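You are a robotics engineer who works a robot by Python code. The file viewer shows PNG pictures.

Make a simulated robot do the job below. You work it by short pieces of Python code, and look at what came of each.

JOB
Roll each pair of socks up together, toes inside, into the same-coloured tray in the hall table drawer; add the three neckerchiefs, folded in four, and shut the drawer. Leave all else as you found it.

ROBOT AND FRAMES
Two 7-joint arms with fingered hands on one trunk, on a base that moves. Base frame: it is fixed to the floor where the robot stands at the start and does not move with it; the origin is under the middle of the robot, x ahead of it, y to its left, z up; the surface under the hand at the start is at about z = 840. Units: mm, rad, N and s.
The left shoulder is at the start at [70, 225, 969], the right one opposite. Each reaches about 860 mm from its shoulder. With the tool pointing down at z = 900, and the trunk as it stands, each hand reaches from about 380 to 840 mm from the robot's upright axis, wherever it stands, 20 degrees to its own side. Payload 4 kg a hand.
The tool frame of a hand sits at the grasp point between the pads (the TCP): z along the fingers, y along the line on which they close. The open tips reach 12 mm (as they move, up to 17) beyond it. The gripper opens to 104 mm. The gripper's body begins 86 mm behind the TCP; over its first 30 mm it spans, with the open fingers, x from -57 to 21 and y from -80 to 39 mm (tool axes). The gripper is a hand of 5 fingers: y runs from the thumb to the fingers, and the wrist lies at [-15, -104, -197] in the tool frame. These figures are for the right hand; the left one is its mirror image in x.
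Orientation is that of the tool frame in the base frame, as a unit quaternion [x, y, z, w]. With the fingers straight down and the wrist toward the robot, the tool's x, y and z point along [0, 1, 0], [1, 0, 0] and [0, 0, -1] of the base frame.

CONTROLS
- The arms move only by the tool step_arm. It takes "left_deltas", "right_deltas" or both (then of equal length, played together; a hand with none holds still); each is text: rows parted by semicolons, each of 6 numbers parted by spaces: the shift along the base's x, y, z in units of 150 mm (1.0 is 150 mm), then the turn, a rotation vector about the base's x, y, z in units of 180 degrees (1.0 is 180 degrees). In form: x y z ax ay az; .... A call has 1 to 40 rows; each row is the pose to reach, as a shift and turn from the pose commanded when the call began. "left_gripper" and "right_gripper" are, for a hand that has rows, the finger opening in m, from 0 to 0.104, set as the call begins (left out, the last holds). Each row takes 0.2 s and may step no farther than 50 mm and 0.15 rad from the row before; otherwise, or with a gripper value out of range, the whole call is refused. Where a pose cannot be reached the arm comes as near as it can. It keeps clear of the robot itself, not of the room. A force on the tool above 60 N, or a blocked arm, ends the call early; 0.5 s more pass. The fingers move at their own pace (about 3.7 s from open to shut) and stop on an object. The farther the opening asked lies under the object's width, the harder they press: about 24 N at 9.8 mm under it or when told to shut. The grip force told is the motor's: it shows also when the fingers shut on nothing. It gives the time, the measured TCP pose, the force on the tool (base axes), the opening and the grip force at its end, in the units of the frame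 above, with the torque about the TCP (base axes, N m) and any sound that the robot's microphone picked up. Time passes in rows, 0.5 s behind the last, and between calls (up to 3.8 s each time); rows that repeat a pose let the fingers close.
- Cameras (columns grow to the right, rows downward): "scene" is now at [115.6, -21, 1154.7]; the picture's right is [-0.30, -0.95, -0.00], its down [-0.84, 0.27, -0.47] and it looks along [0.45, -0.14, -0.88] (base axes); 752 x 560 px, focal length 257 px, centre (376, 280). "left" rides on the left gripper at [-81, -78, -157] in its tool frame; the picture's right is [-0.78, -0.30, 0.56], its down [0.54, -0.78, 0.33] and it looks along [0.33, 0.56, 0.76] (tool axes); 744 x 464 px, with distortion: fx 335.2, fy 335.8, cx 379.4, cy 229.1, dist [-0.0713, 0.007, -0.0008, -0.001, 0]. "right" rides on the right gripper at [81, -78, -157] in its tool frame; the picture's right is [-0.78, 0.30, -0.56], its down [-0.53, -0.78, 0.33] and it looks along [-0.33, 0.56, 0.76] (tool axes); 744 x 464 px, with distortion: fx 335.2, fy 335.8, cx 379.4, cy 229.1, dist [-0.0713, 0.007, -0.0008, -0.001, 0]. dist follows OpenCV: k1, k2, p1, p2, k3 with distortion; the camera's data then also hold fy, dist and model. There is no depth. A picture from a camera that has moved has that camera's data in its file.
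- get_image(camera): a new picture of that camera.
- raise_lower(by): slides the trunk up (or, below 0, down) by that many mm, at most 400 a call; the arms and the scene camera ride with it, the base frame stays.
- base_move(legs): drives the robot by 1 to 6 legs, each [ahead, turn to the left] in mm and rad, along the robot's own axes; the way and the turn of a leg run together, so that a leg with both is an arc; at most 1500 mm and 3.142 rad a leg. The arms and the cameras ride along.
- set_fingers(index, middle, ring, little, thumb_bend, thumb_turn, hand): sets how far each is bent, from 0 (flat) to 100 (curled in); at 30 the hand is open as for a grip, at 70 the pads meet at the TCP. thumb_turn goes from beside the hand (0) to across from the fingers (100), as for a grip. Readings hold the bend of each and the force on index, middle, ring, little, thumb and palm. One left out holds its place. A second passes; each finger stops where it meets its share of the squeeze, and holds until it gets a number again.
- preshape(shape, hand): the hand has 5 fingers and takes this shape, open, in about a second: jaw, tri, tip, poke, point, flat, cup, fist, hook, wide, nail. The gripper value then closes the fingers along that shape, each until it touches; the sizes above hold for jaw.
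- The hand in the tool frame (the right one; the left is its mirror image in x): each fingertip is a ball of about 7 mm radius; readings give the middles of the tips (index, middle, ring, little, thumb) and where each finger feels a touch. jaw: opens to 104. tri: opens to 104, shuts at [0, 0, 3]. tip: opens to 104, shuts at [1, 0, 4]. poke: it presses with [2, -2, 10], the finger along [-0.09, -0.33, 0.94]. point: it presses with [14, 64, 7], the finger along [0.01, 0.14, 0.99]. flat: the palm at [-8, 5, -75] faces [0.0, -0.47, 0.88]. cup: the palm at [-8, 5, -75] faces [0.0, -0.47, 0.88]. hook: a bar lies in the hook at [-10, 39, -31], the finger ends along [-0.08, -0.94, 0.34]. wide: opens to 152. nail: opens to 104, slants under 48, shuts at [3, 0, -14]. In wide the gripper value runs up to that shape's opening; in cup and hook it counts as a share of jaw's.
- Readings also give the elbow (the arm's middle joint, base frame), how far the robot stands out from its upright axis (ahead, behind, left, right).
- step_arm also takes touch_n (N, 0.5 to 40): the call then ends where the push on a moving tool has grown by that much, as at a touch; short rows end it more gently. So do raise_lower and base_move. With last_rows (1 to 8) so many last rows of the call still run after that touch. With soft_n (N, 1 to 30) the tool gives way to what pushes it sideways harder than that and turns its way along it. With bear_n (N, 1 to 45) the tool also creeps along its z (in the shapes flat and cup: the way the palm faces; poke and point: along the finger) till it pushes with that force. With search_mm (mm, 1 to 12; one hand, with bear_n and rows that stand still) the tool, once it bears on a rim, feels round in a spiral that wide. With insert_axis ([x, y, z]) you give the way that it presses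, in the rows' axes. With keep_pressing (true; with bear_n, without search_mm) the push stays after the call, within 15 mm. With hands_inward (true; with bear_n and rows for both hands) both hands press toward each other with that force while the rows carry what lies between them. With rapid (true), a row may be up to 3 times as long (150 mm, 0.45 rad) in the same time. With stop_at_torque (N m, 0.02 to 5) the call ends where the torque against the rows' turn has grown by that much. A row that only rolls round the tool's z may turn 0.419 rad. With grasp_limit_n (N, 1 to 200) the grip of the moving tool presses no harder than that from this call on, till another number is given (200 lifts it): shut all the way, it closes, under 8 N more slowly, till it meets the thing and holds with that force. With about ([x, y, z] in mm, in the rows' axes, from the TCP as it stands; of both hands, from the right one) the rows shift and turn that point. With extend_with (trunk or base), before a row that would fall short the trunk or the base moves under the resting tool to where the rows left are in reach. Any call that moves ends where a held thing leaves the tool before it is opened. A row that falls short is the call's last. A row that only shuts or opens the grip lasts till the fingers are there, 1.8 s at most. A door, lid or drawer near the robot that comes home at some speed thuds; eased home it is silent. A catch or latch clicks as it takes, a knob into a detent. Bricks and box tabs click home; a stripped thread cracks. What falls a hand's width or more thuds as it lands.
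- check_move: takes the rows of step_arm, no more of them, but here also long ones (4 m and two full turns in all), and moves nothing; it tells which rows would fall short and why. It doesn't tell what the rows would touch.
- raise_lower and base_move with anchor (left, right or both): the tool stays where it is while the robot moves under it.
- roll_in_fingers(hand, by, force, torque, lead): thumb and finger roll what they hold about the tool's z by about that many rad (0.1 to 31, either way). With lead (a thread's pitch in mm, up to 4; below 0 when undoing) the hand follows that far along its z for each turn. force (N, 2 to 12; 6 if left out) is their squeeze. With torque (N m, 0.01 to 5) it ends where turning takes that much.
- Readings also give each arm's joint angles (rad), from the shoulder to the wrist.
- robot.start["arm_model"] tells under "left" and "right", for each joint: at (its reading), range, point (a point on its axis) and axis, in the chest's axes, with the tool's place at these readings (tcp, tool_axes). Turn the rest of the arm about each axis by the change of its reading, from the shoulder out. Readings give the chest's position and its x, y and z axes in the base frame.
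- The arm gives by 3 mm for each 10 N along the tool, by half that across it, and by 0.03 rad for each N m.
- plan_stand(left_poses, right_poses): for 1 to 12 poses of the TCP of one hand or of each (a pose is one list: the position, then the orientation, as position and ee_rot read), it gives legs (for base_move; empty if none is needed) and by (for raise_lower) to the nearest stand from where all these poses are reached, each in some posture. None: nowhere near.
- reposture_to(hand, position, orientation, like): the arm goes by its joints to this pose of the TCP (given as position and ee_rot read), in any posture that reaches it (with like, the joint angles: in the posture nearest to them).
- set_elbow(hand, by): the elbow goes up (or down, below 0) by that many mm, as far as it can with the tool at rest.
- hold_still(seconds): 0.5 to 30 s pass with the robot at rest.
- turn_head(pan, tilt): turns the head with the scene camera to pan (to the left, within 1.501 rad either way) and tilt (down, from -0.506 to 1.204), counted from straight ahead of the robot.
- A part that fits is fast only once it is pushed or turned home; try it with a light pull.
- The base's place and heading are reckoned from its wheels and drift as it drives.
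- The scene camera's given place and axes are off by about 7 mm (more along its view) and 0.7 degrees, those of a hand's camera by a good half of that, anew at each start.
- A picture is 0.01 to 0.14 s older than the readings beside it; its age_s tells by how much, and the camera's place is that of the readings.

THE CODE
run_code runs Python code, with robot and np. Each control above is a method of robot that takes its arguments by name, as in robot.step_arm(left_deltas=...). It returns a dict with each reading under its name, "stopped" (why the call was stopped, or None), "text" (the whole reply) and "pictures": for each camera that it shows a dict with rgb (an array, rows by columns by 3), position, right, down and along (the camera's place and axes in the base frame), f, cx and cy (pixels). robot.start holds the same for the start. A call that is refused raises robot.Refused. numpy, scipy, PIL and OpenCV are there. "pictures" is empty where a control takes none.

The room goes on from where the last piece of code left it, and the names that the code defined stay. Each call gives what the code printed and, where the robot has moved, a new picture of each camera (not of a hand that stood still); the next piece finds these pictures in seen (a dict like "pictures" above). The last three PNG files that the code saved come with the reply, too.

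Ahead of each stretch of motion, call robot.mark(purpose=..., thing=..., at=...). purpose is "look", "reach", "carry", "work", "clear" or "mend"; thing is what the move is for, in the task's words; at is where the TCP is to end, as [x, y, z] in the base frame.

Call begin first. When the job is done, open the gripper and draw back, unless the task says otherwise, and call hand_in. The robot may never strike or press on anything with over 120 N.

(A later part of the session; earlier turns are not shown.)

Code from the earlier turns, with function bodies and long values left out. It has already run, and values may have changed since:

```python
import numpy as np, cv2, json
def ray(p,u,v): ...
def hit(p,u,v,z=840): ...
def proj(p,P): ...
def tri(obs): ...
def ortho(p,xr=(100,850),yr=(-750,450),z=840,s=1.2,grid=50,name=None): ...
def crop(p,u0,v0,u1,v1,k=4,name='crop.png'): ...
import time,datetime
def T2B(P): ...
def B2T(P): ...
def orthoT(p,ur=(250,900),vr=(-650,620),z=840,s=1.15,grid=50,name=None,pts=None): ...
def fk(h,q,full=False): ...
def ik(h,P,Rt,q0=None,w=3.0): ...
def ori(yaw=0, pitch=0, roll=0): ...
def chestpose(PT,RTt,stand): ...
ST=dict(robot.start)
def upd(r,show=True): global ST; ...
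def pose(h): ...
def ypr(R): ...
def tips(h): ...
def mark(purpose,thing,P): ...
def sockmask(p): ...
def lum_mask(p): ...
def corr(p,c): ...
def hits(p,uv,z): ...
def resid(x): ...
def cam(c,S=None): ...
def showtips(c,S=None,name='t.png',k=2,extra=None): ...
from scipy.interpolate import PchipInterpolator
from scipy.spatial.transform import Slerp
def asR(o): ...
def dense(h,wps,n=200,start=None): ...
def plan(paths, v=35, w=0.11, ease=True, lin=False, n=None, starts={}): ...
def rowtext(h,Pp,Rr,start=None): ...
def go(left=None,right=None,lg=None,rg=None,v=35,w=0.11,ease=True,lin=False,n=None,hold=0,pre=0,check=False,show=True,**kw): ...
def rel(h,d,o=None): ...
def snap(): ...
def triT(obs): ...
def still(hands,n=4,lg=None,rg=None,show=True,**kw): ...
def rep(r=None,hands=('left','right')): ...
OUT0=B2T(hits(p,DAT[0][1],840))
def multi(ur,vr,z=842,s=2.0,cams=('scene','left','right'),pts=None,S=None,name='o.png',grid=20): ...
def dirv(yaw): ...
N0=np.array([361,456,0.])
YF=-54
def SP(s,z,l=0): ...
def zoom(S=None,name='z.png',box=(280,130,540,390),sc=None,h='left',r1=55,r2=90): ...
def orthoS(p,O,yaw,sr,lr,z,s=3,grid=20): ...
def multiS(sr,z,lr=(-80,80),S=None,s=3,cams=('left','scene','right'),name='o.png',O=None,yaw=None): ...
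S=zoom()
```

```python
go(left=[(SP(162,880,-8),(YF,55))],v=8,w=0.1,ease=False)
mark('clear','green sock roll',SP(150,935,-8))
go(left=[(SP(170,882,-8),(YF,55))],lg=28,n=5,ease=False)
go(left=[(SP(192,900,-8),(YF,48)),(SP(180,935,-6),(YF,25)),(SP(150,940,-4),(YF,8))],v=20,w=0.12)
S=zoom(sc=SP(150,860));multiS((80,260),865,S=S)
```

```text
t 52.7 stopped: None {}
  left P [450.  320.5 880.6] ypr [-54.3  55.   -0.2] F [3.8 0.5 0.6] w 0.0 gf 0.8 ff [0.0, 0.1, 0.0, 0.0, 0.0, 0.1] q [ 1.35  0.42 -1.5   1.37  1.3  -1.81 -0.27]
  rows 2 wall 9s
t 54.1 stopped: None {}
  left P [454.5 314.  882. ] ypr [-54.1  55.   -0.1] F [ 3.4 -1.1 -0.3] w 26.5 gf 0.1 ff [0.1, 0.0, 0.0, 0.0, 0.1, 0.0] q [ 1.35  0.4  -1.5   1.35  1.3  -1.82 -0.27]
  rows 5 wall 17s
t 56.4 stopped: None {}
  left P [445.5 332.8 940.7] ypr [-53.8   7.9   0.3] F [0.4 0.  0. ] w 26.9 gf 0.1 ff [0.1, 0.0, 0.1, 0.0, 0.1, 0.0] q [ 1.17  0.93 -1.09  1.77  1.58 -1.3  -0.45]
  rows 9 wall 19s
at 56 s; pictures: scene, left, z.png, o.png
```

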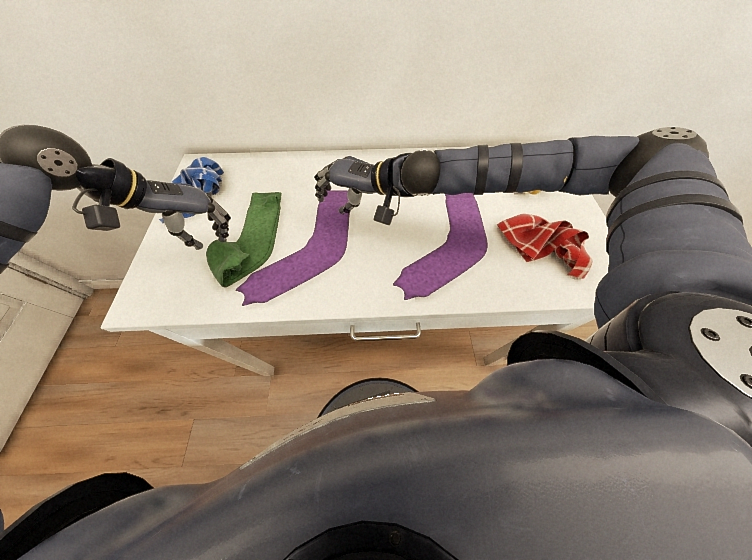

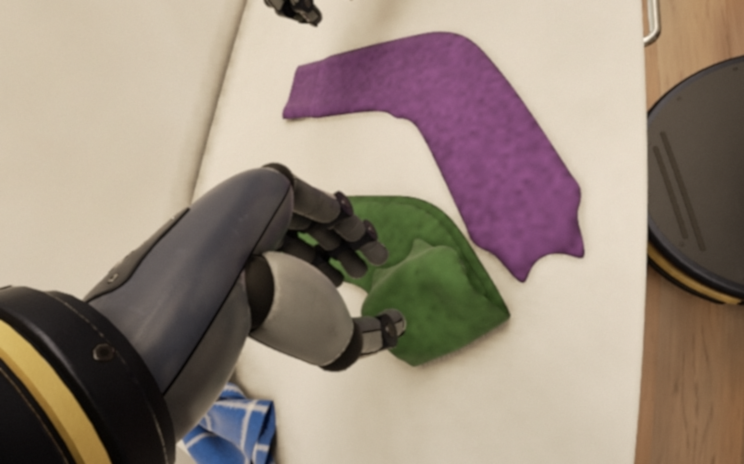

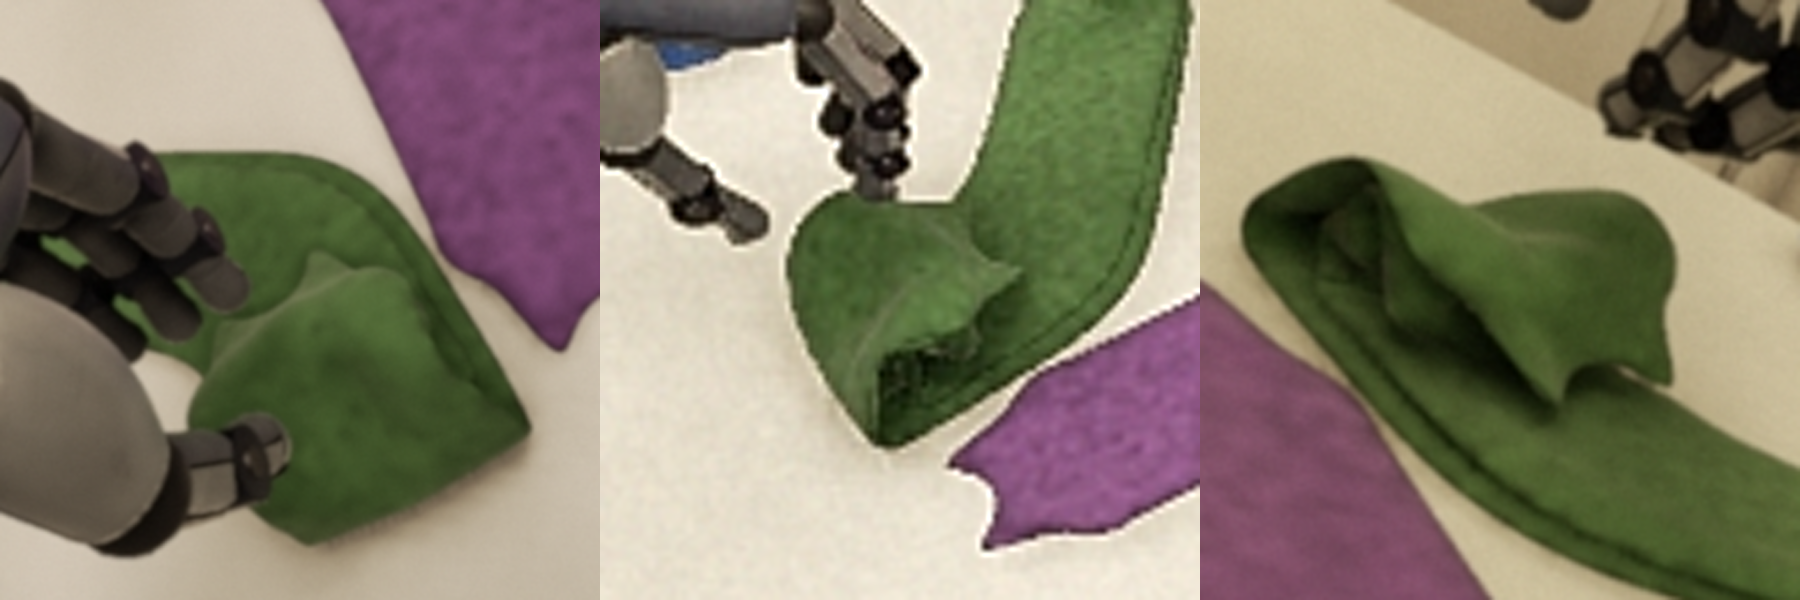

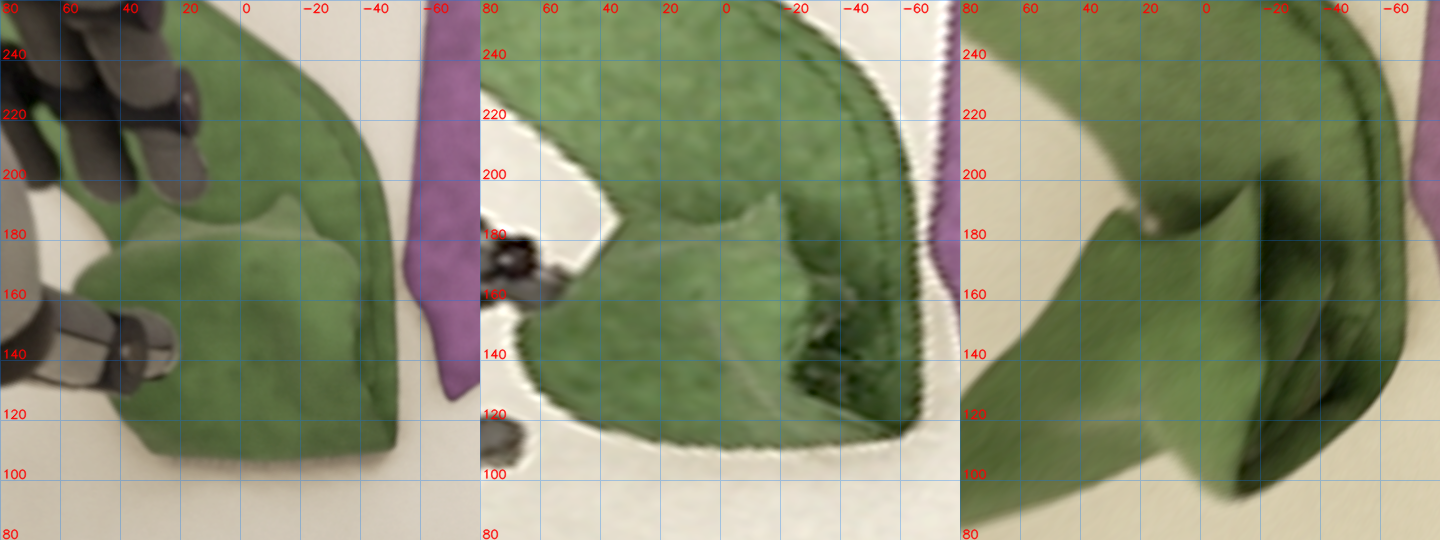

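```python
def tp(F,T,l=0,O=None,yaw=None):
    O=N0 if O is None else O; yaw=YF if yaw is None else yaw
    F=np.array(F,float);T=np.array(T,float);D=F-T
    pit=np.degrees(np.arctan2(-D[1],D[0]));m=(F+T)/2
    R=ori(yaw,pit);P=np.array([O[0],O[1],0])+dirv(yaw)*m[0]+dirv(yaw+90)*l+[0,0,m[1]]-3.5*R[:,2]
    return (P,(yaw,pit)),np.linalg.norm(D)-15
def timed(h,wps,ns,g=None,show=True,**kw):
    P,R=dense(h,wps);t=np.r_[0,np.cumsum(ns)];tt=np.arange(1,t[-1]+1)
    Pp=PchipInterpolator(t,P)(tt);Rr=Slerp(t,R)(tt)
    args={h+'_deltas':rowtext(h,Pp,Rr)}
    if g is not None: args[h+'_gripper']=g/1000
    t0=time.time();r=upd(robot.step_arm(**args,**kw),False)
    if show: rep(r,[h]);print('  rows',len(Pp),'wall %.0fs'%(time.time()-t0))
    return r
L=-8
w0,g0=tp((211,865),(97,852),L)
mark('reach','green sock roll',w0[0])
timed('left',[(w0[0]+[0,0,65],w0[1]),w0],[8,5],g=g0)
S=zoom(sc=SP(150,860),name='z1.png')
mark('work','roll the green socks',SP(150,880,L))
timed('left',[tp((190,864),(104,857),L)[0],tp((172,863),(110,870),L)[0],tp((168,864),(118,884),L)[0]],[5,4,3],g=38)
S=zoom(sc=SP(150,860))
```

```text
t 59.5 stopped: None {}
  left P [445.4 326.7 860.5] ypr [-54.   -6.4  -0.1] F [-0.3  0.8 -0.1] w 97.9 gf 0.1 ff [0.1, 0.0, 0.0, 0.0, 0.0, 0.1] q [ 0.88  1.   -1.03  1.74  1.68 -0.95 -0.72]
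  rows 13 wall 8s
t 62.2 stopped: None {}
  left P [439.2 334.  878.1] ypr [-53.8  21.8   0.2] F [ 2.4  0.2 -0.2] w 21.1 gf 0.3 ff [0.1, 0.0, 0.0, 0.0, 0.0, 0.0] q [ 1.16  0.81 -1.22  1.71  1.4  -1.4  -0.37]
  rows 12 wall 35s
at 62 s; pictures: scene, left, z1.png, z.png
```

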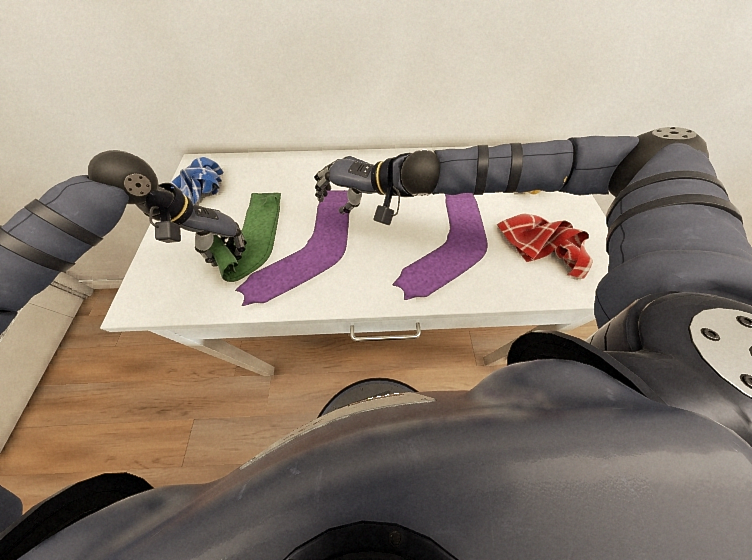

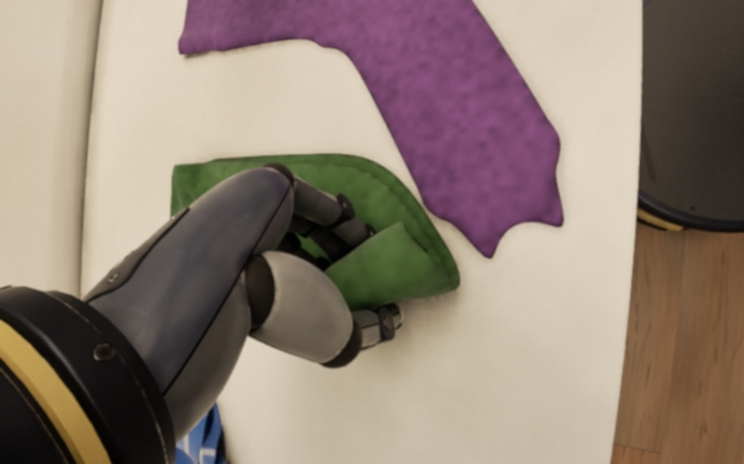

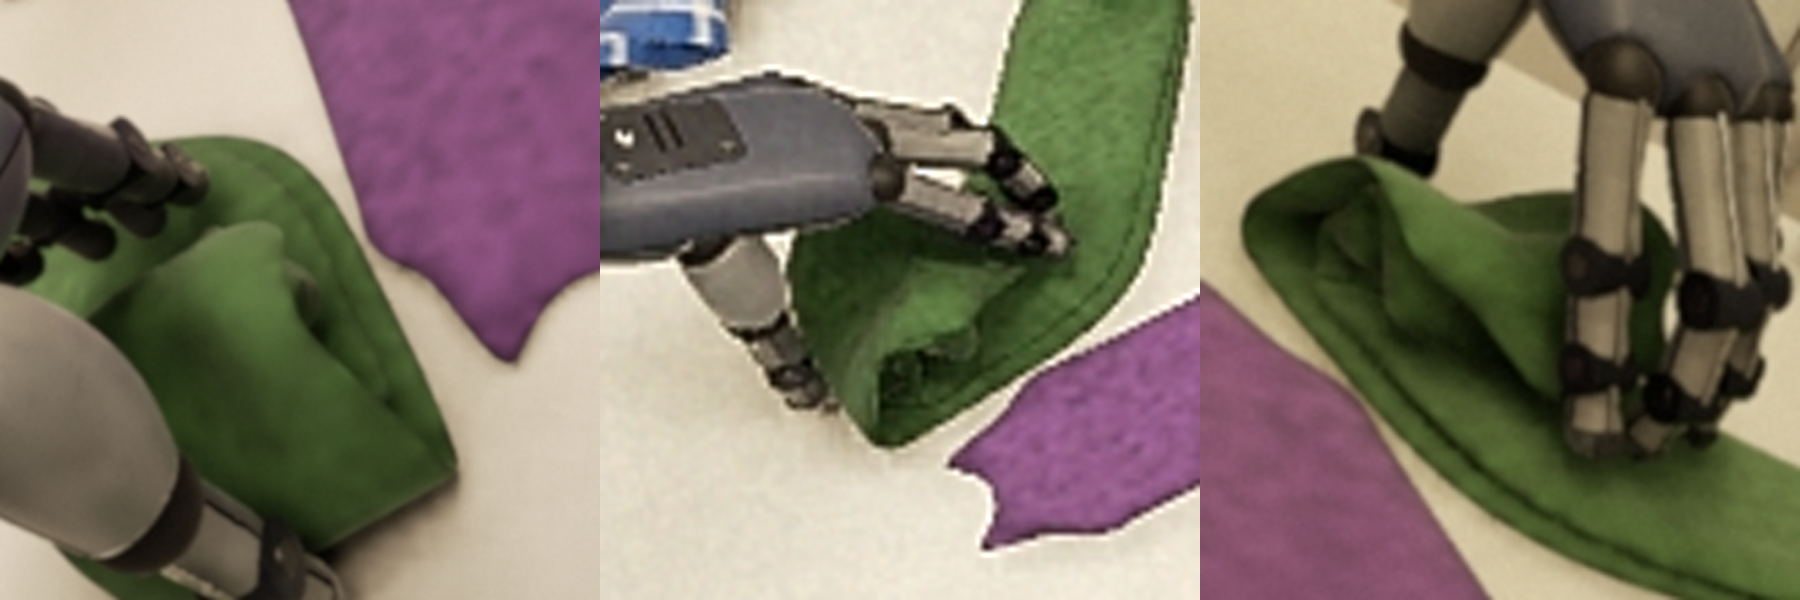

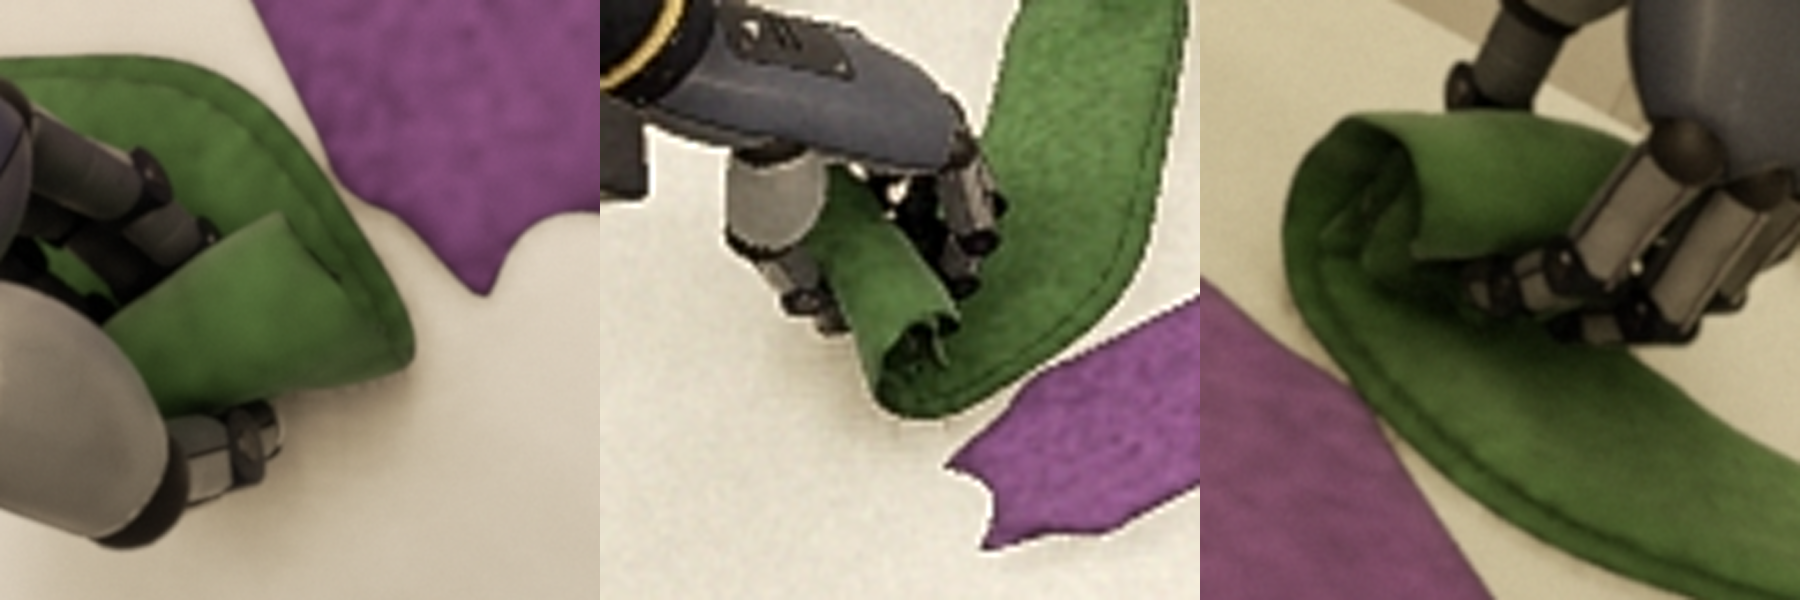

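```python
print(ST['left_fingertips'])
go(left=[(SP(160,883,L),(YF+3,40)),(SP(176,885,L+2),(YF+8,57))],v=12,w=0.1)
print(ST['left_fingertips'])
S=zoom(sc=SP(170,860))
```

```text
[[-6.0, 16.8, 3.3], [11.1, 15.6, 4.2], [27.9, 12.0, -0.2], [42.7, 13.1, -11.1], [-0.4, -17.7, 3.0]]
t 64.2 stopped: None {}
  left P [459.9 310.3 884.9] ypr [-46.6  57.1  -0.8] F [ 3.7 -0.8  0.9] w 21.4 gf 0.5 ff [0.0, 0.1, 0.0, 0.0, 0.0, 0.1] q [ 1.36  0.35 -1.51  1.23  1.34 -1.84 -0.19]
  rows 8 wall 25s
[[-6.0, 16.8, 3.3], [11.1, 15.6, 4.2], [27.9, 12.0, -0.2], [42.7, 13.1, -11.1], [-0.4, -17.7, 3.0]]
at 64 s; pictures: scene, left, z.png
```

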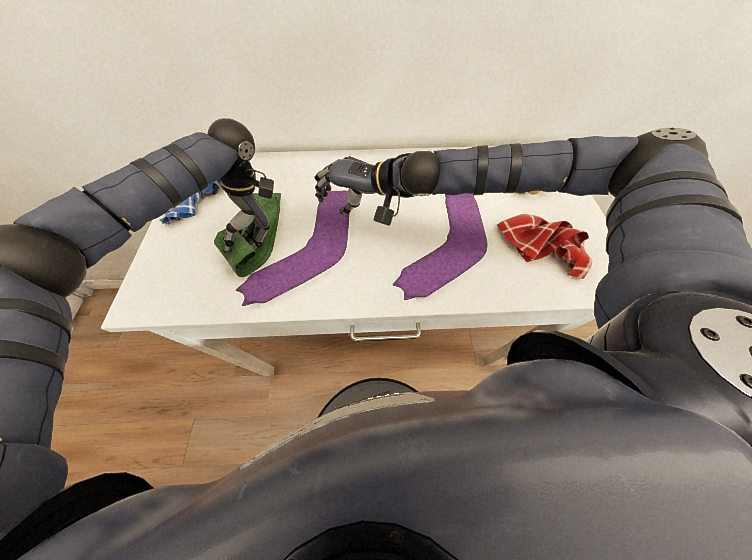

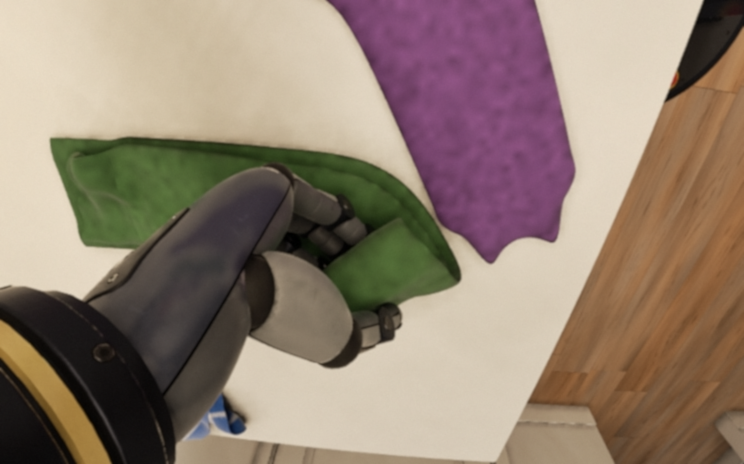

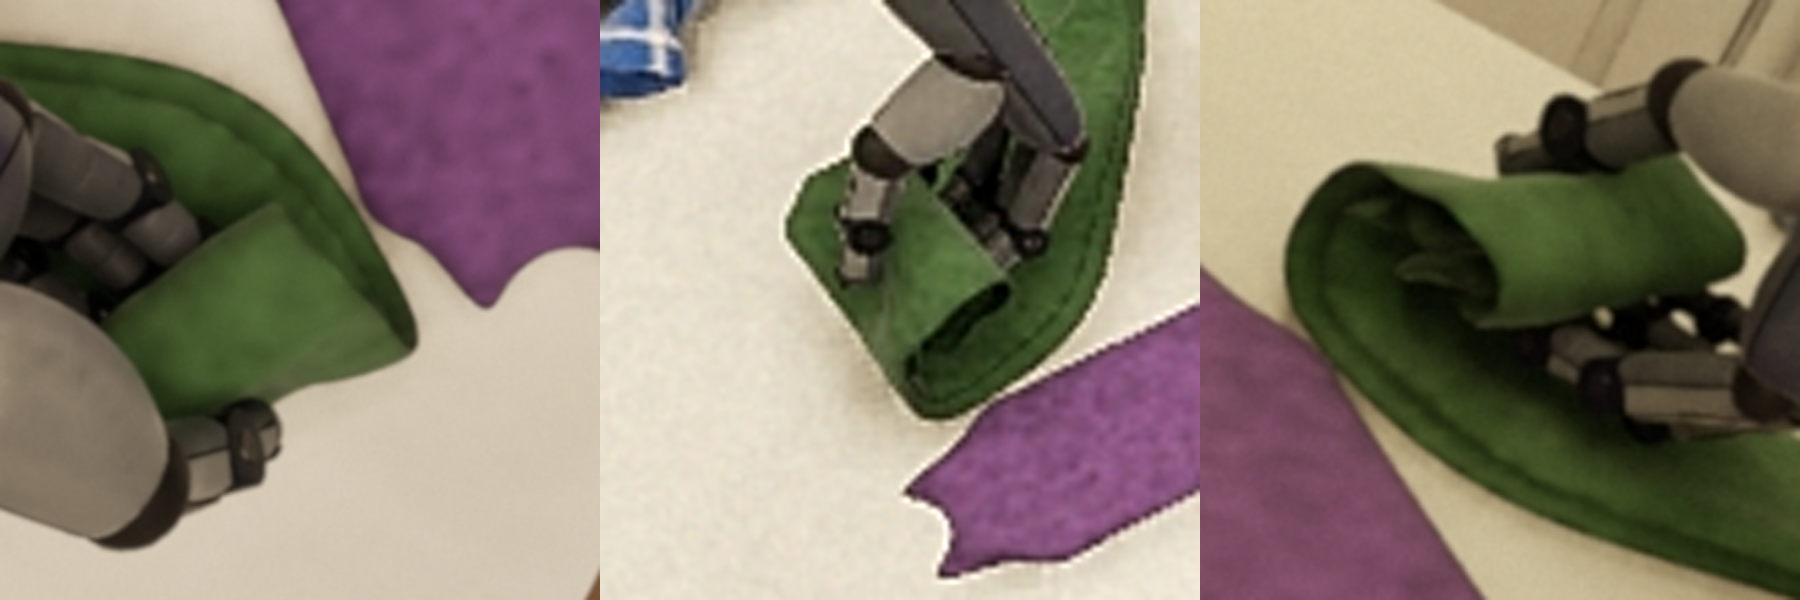

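```python
Y2=-46;O2=pose('left')[0]-176*dirv(Y2)
mark('clear','green sock roll',tp((222,863),(168,893),0,O2,Y2)[0][0])
timed('left',[tp((194,862),(165,896),0,O2,Y2)[0],tp((222,863),(168,893),0,O2,Y2)[0]],[2,4],g=47)
S=zoom(sc=SP(170,860))
```

```text
t 65.8 stopped: None {}
  left P [473.4 295.7 881.4] ypr [-46.1  28.9   0.4] F [1.5 0.9 0.2] w 47.2 gf 0.0 ff [0.0, 0.0, 0.0, 0.0, 0.0, 0.1] q [ 1.28  0.61 -1.35  1.55  1.35 -1.48 -0.16]
  rows 6 wall 18s
at 66 s; pictures: scene, left, z.png
```

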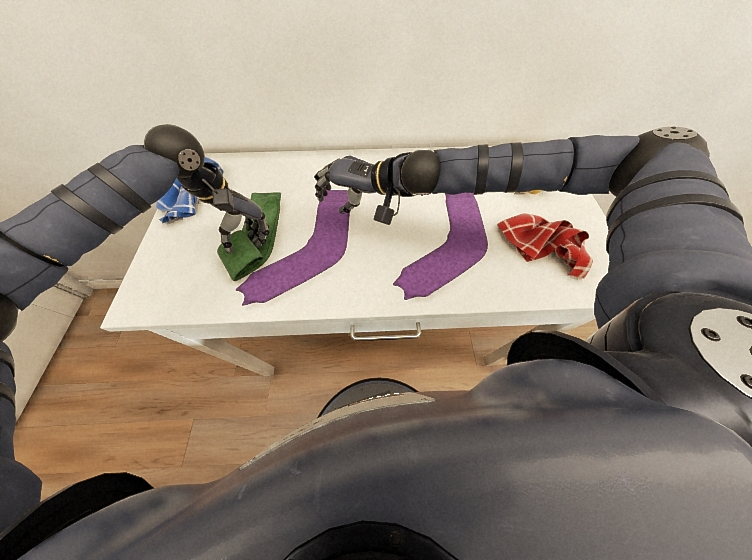

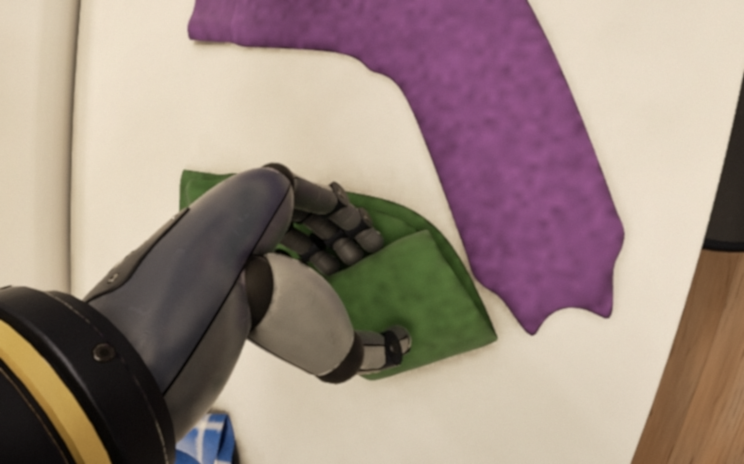

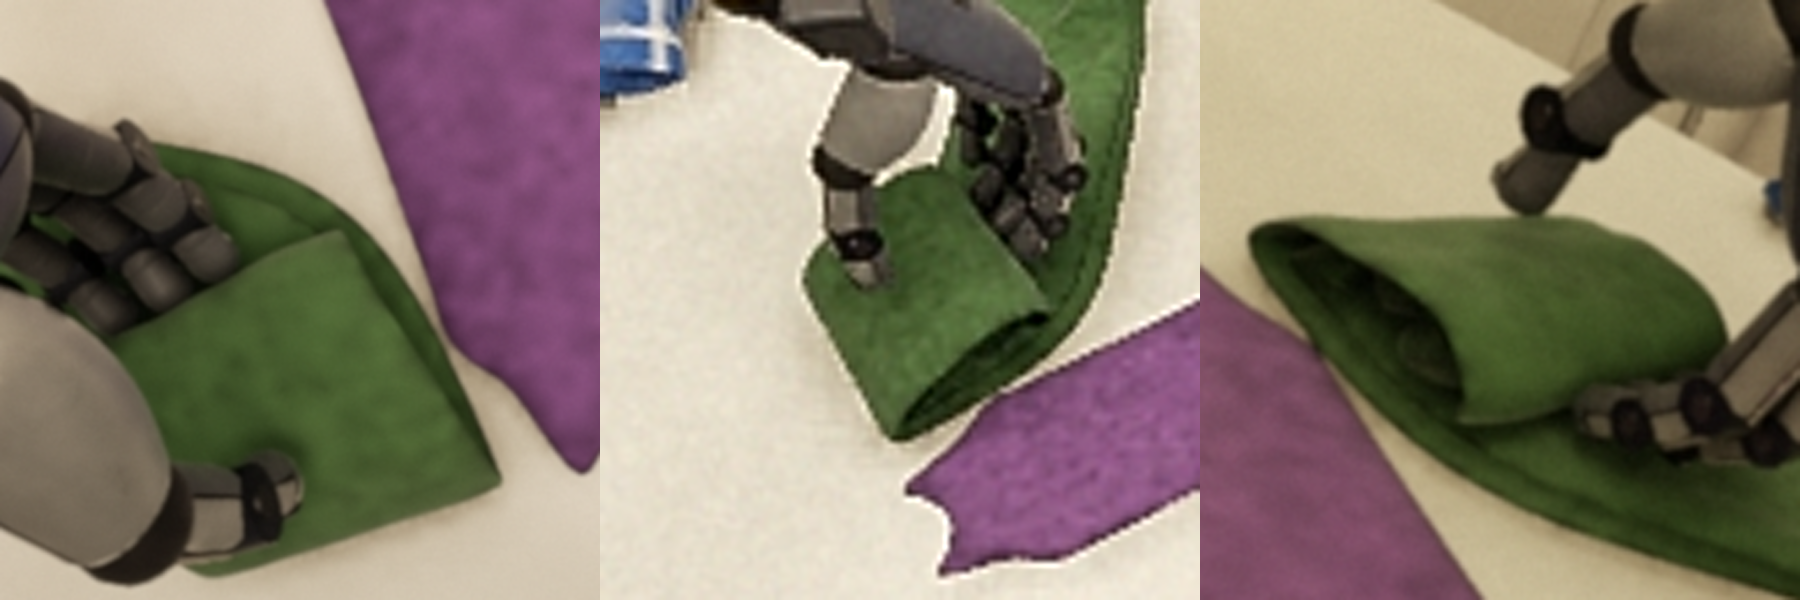

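```python
multi((380,600),(220,420),z=862,s=3,S=S,pts=OUT0)
```

```text
at 66 s; pictures: o.png
```

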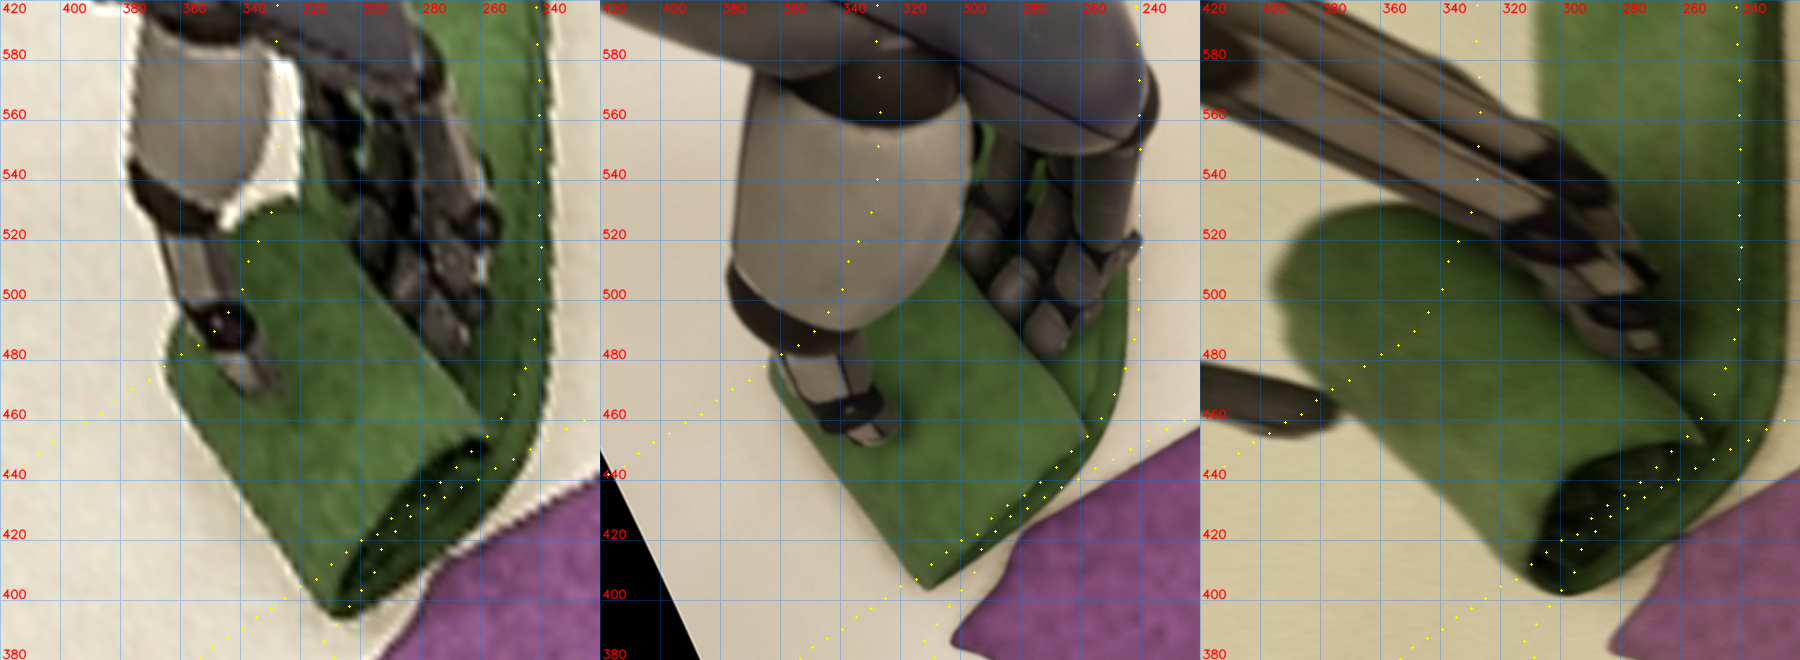

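```python
C=np.array([465,314,0.]);Y=-50;L=-6
a,_=tp((52,897),(-8,905),L,C,Y);b,_=tp((12,915),(-50,892),L,C,Y);c,g=tp((5,886),(-49,852),L,C,Y)
print(c,g)
mark('reach','green sock roll',c[0])
timed('left',[a,b,c],[5,5,4],g=g)
S=zoom(sc=C+[0,0,860],name='z1.png')
mark('work','roll the green socks',(508,305,889))
e,g=tp((4,876),(-32,857),L,C,Y);print(e,g)
timed('left',[e],[5],g=26)
S=zoom(sc=C+[0,0,860])
```

```text
(array([445.06370574, 328.42480735, 871.96181494]), (-50, np.float64(-32.19573393471325))) 48.812224534175265
t 69.1 stopped: None {}
  left P [445.2 328.6 871.4] ypr [-49.9 -32.   -0.1] F [-1.2  0.5  1.9] w 48.8 gf 0.1 ff [0.1, 0.1, 0.0, 0.0, 0.0, 0.1] q [ 0.53  1.08 -0.79  1.72  2.26 -0.68 -1.3 ]
  rows 14 wall 17s
(array([450.3546135 , 322.11934901, 869.59534663]), (-50, np.float64(-27.82409638425326))) 25.70626487409524
t 70.6 stopped: None {}
  left P [450.6 322.2 870. ] ypr [-49.8 -28.   -0.3] F [-3.1  1.4  1.2] w 17.6 gf 2.5 ff [0.0, 0.1, 0.1, 0.0, 0.1, 0.0] q [ 0.62  1.07 -0.87  1.73  2.13 -0.67 -1.15]
  rows 5 wall 20s
at 71 s; pictures: scene, left, z1.png, z.png
```

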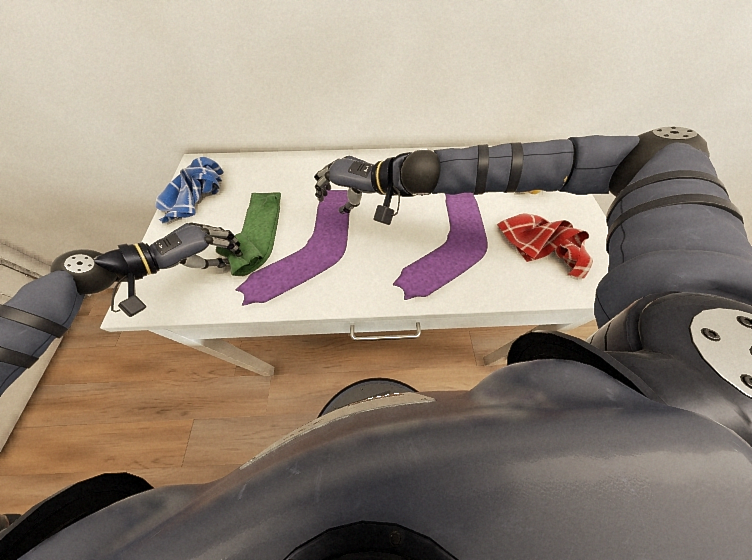

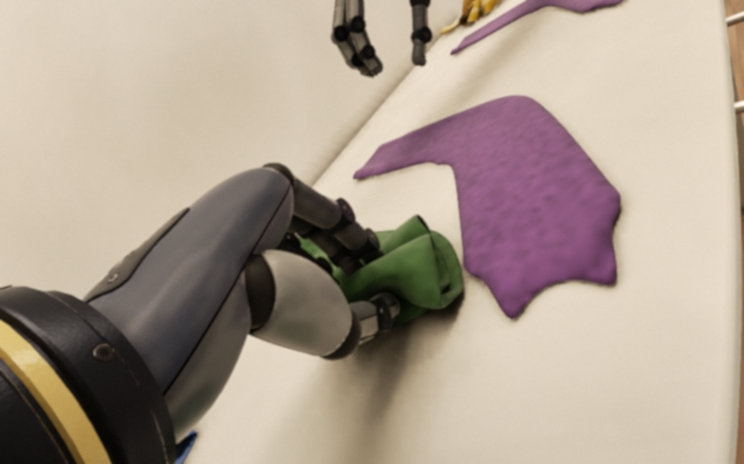

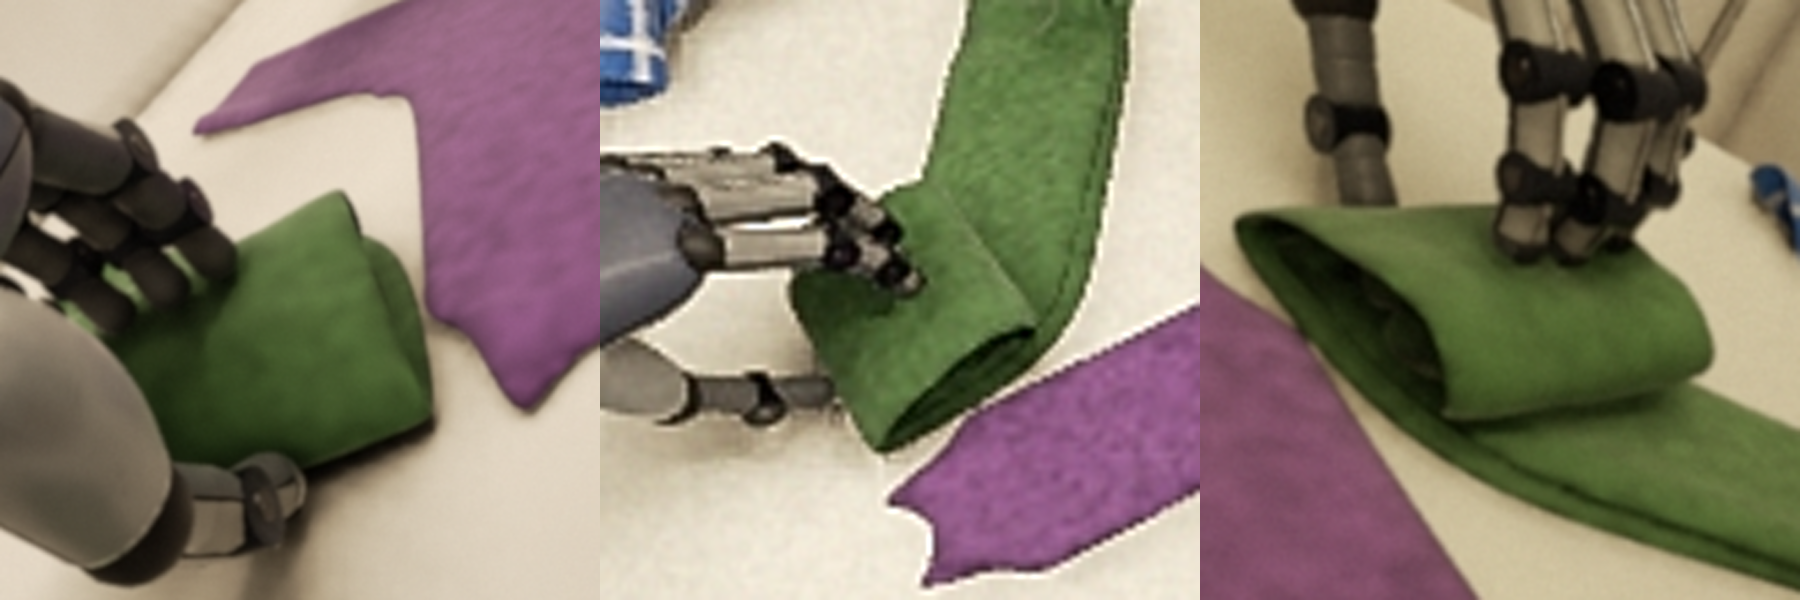

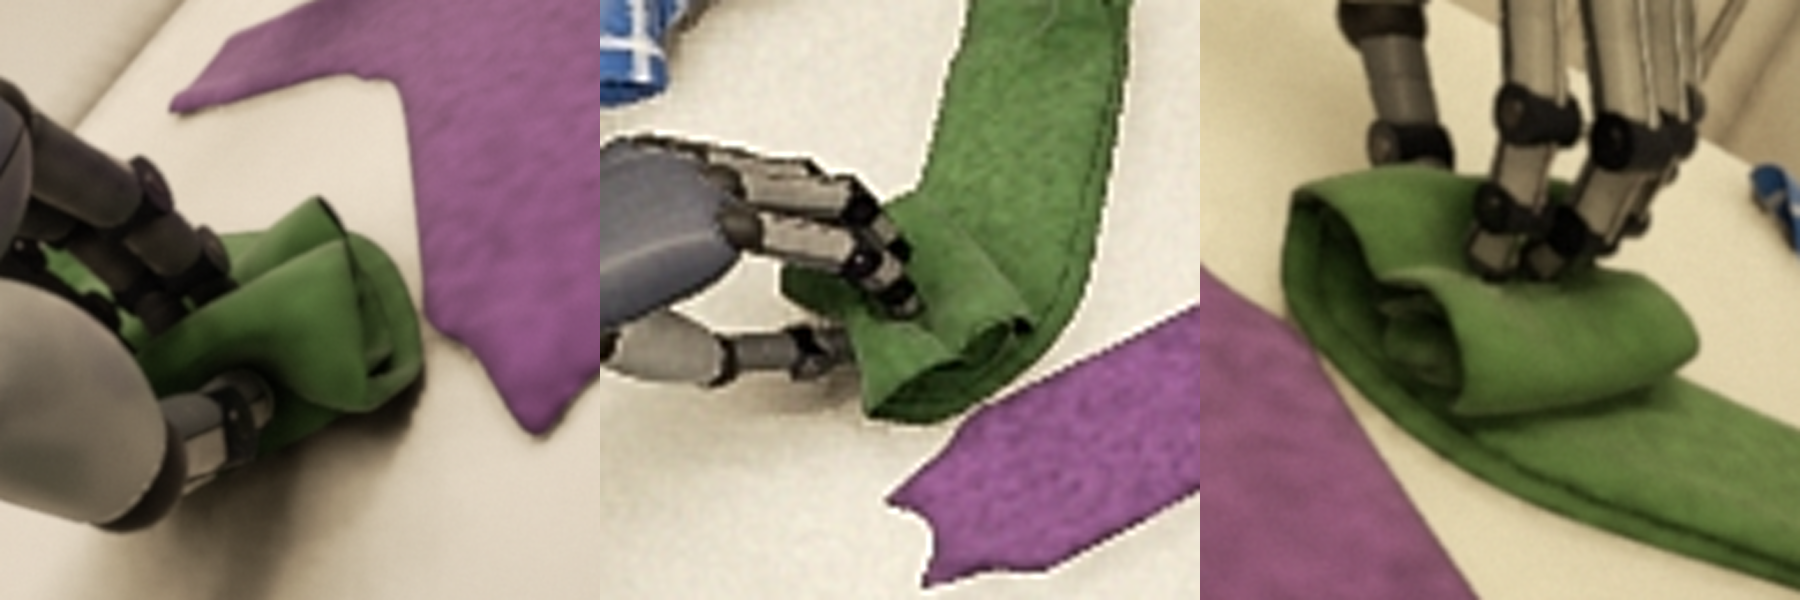

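```python
go(left=[((456,317,886),(-45,-5)),((467,312,896),(-37,18))],v=12,w=0.1)
S=zoom(name='z1.png')
```

```text
t 73.7 stopped: stopped in row 10 (left hand): the held thing left the tool; the commanded pose is now the measured one {}
  left P [466.4 311.7 896. ] ypr [-37.3  18.   -0.2] F [ 0.4 -0.1  0. ] w 27.3 gf 0.0 ff [0.0, 0.0, 0.0, 0.0, 0.0, 0.0] q [ 1.24  0.78 -1.28  1.7   1.36 -1.32 -0.04]
  rows 10 wall 35s
at 74 s; pictures: scene, left, z1.png
```

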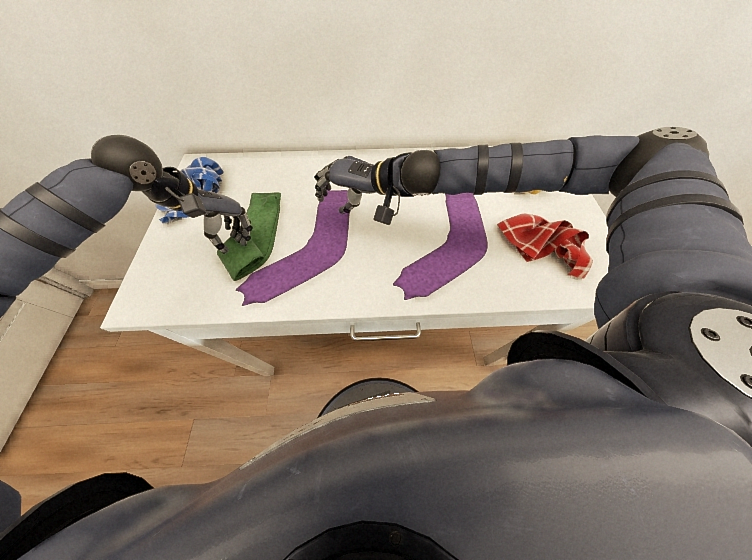

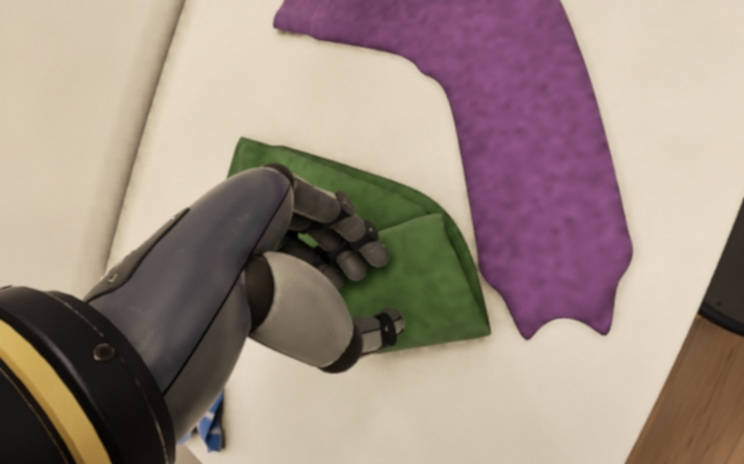

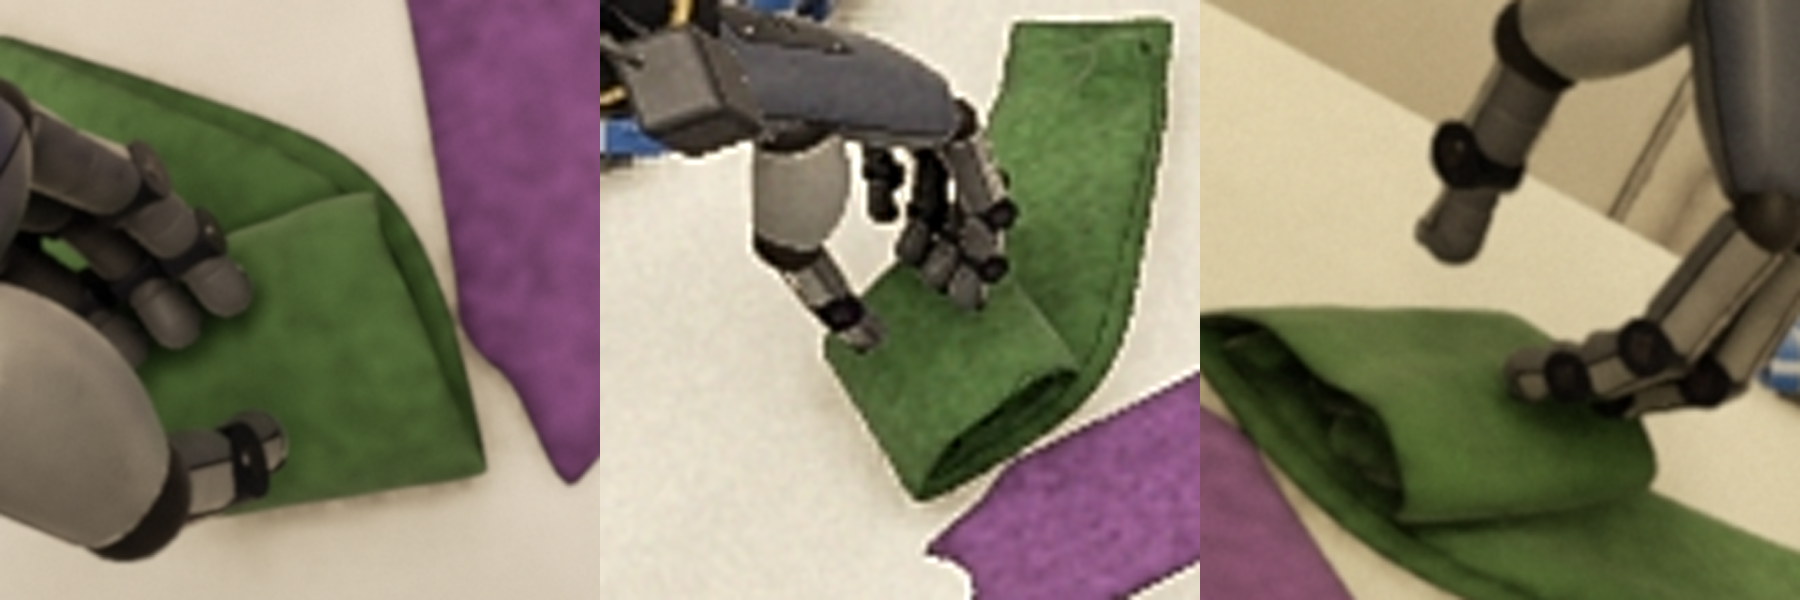

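```python
multiS((-80,100),862,S=S,O=C,yaw=Y)
a,_=tp((20,910),(-42,895),L,C,Y);c,g=tp((16,883),(-50,852),L,C,Y)
print(c,g)
mark('mend','green sock roll',c[0])
timed('left',[a,c],[5,5],g=g)
mark('work','roll the green socks',(508,305,889))
e1,_=tp((14,872),(-30,852),L,C,Y);e,g=tp((12,871),(-9,861),L,C,Y);print(e,g)
timed('left',[e1,e],[5,5],g=6)
S=zoom(sc=C+[0,0,860])
```

```text
(array([448.51989038, 324.30588689, 870.66795242]), (-50, np.float64(-25.159301916031655))) 57.91776189653656
t 76.1 stopped: None {}
  left P [448.8 324.  870.7] ypr [-50.1 -25.4   0.2] F [-1.9  0.1  1. ] w 56.6 gf 0.1 ff [0.0, 0.0, 0.0, 0.0, 0.0, 0.0] q [ 0.67  1.08 -0.91  1.75  2.07 -0.67 -1.08]
  rows 10 wall 15s
(array([460.40066883, 310.14692648, 869.16001182]), (-50, np.float64(-25.463345061871614))) 8.259406699226016
t 78.6 stopped: None {}
  left P [460.3 310.4 869.5] ypr [-50.  -25.2  -0.2] F [-3.2  0.3  1. ] w 5.1 gf 0.9 ff [0.0, 0.0, 0.0, 0.1, 0.0, 0.0] q [ 0.72  1.04 -0.97  1.73  2.03 -0.66 -1.03]
  rows 10 wall 38s
at 79 s; pictures: scene, left, o.png, z.png
```

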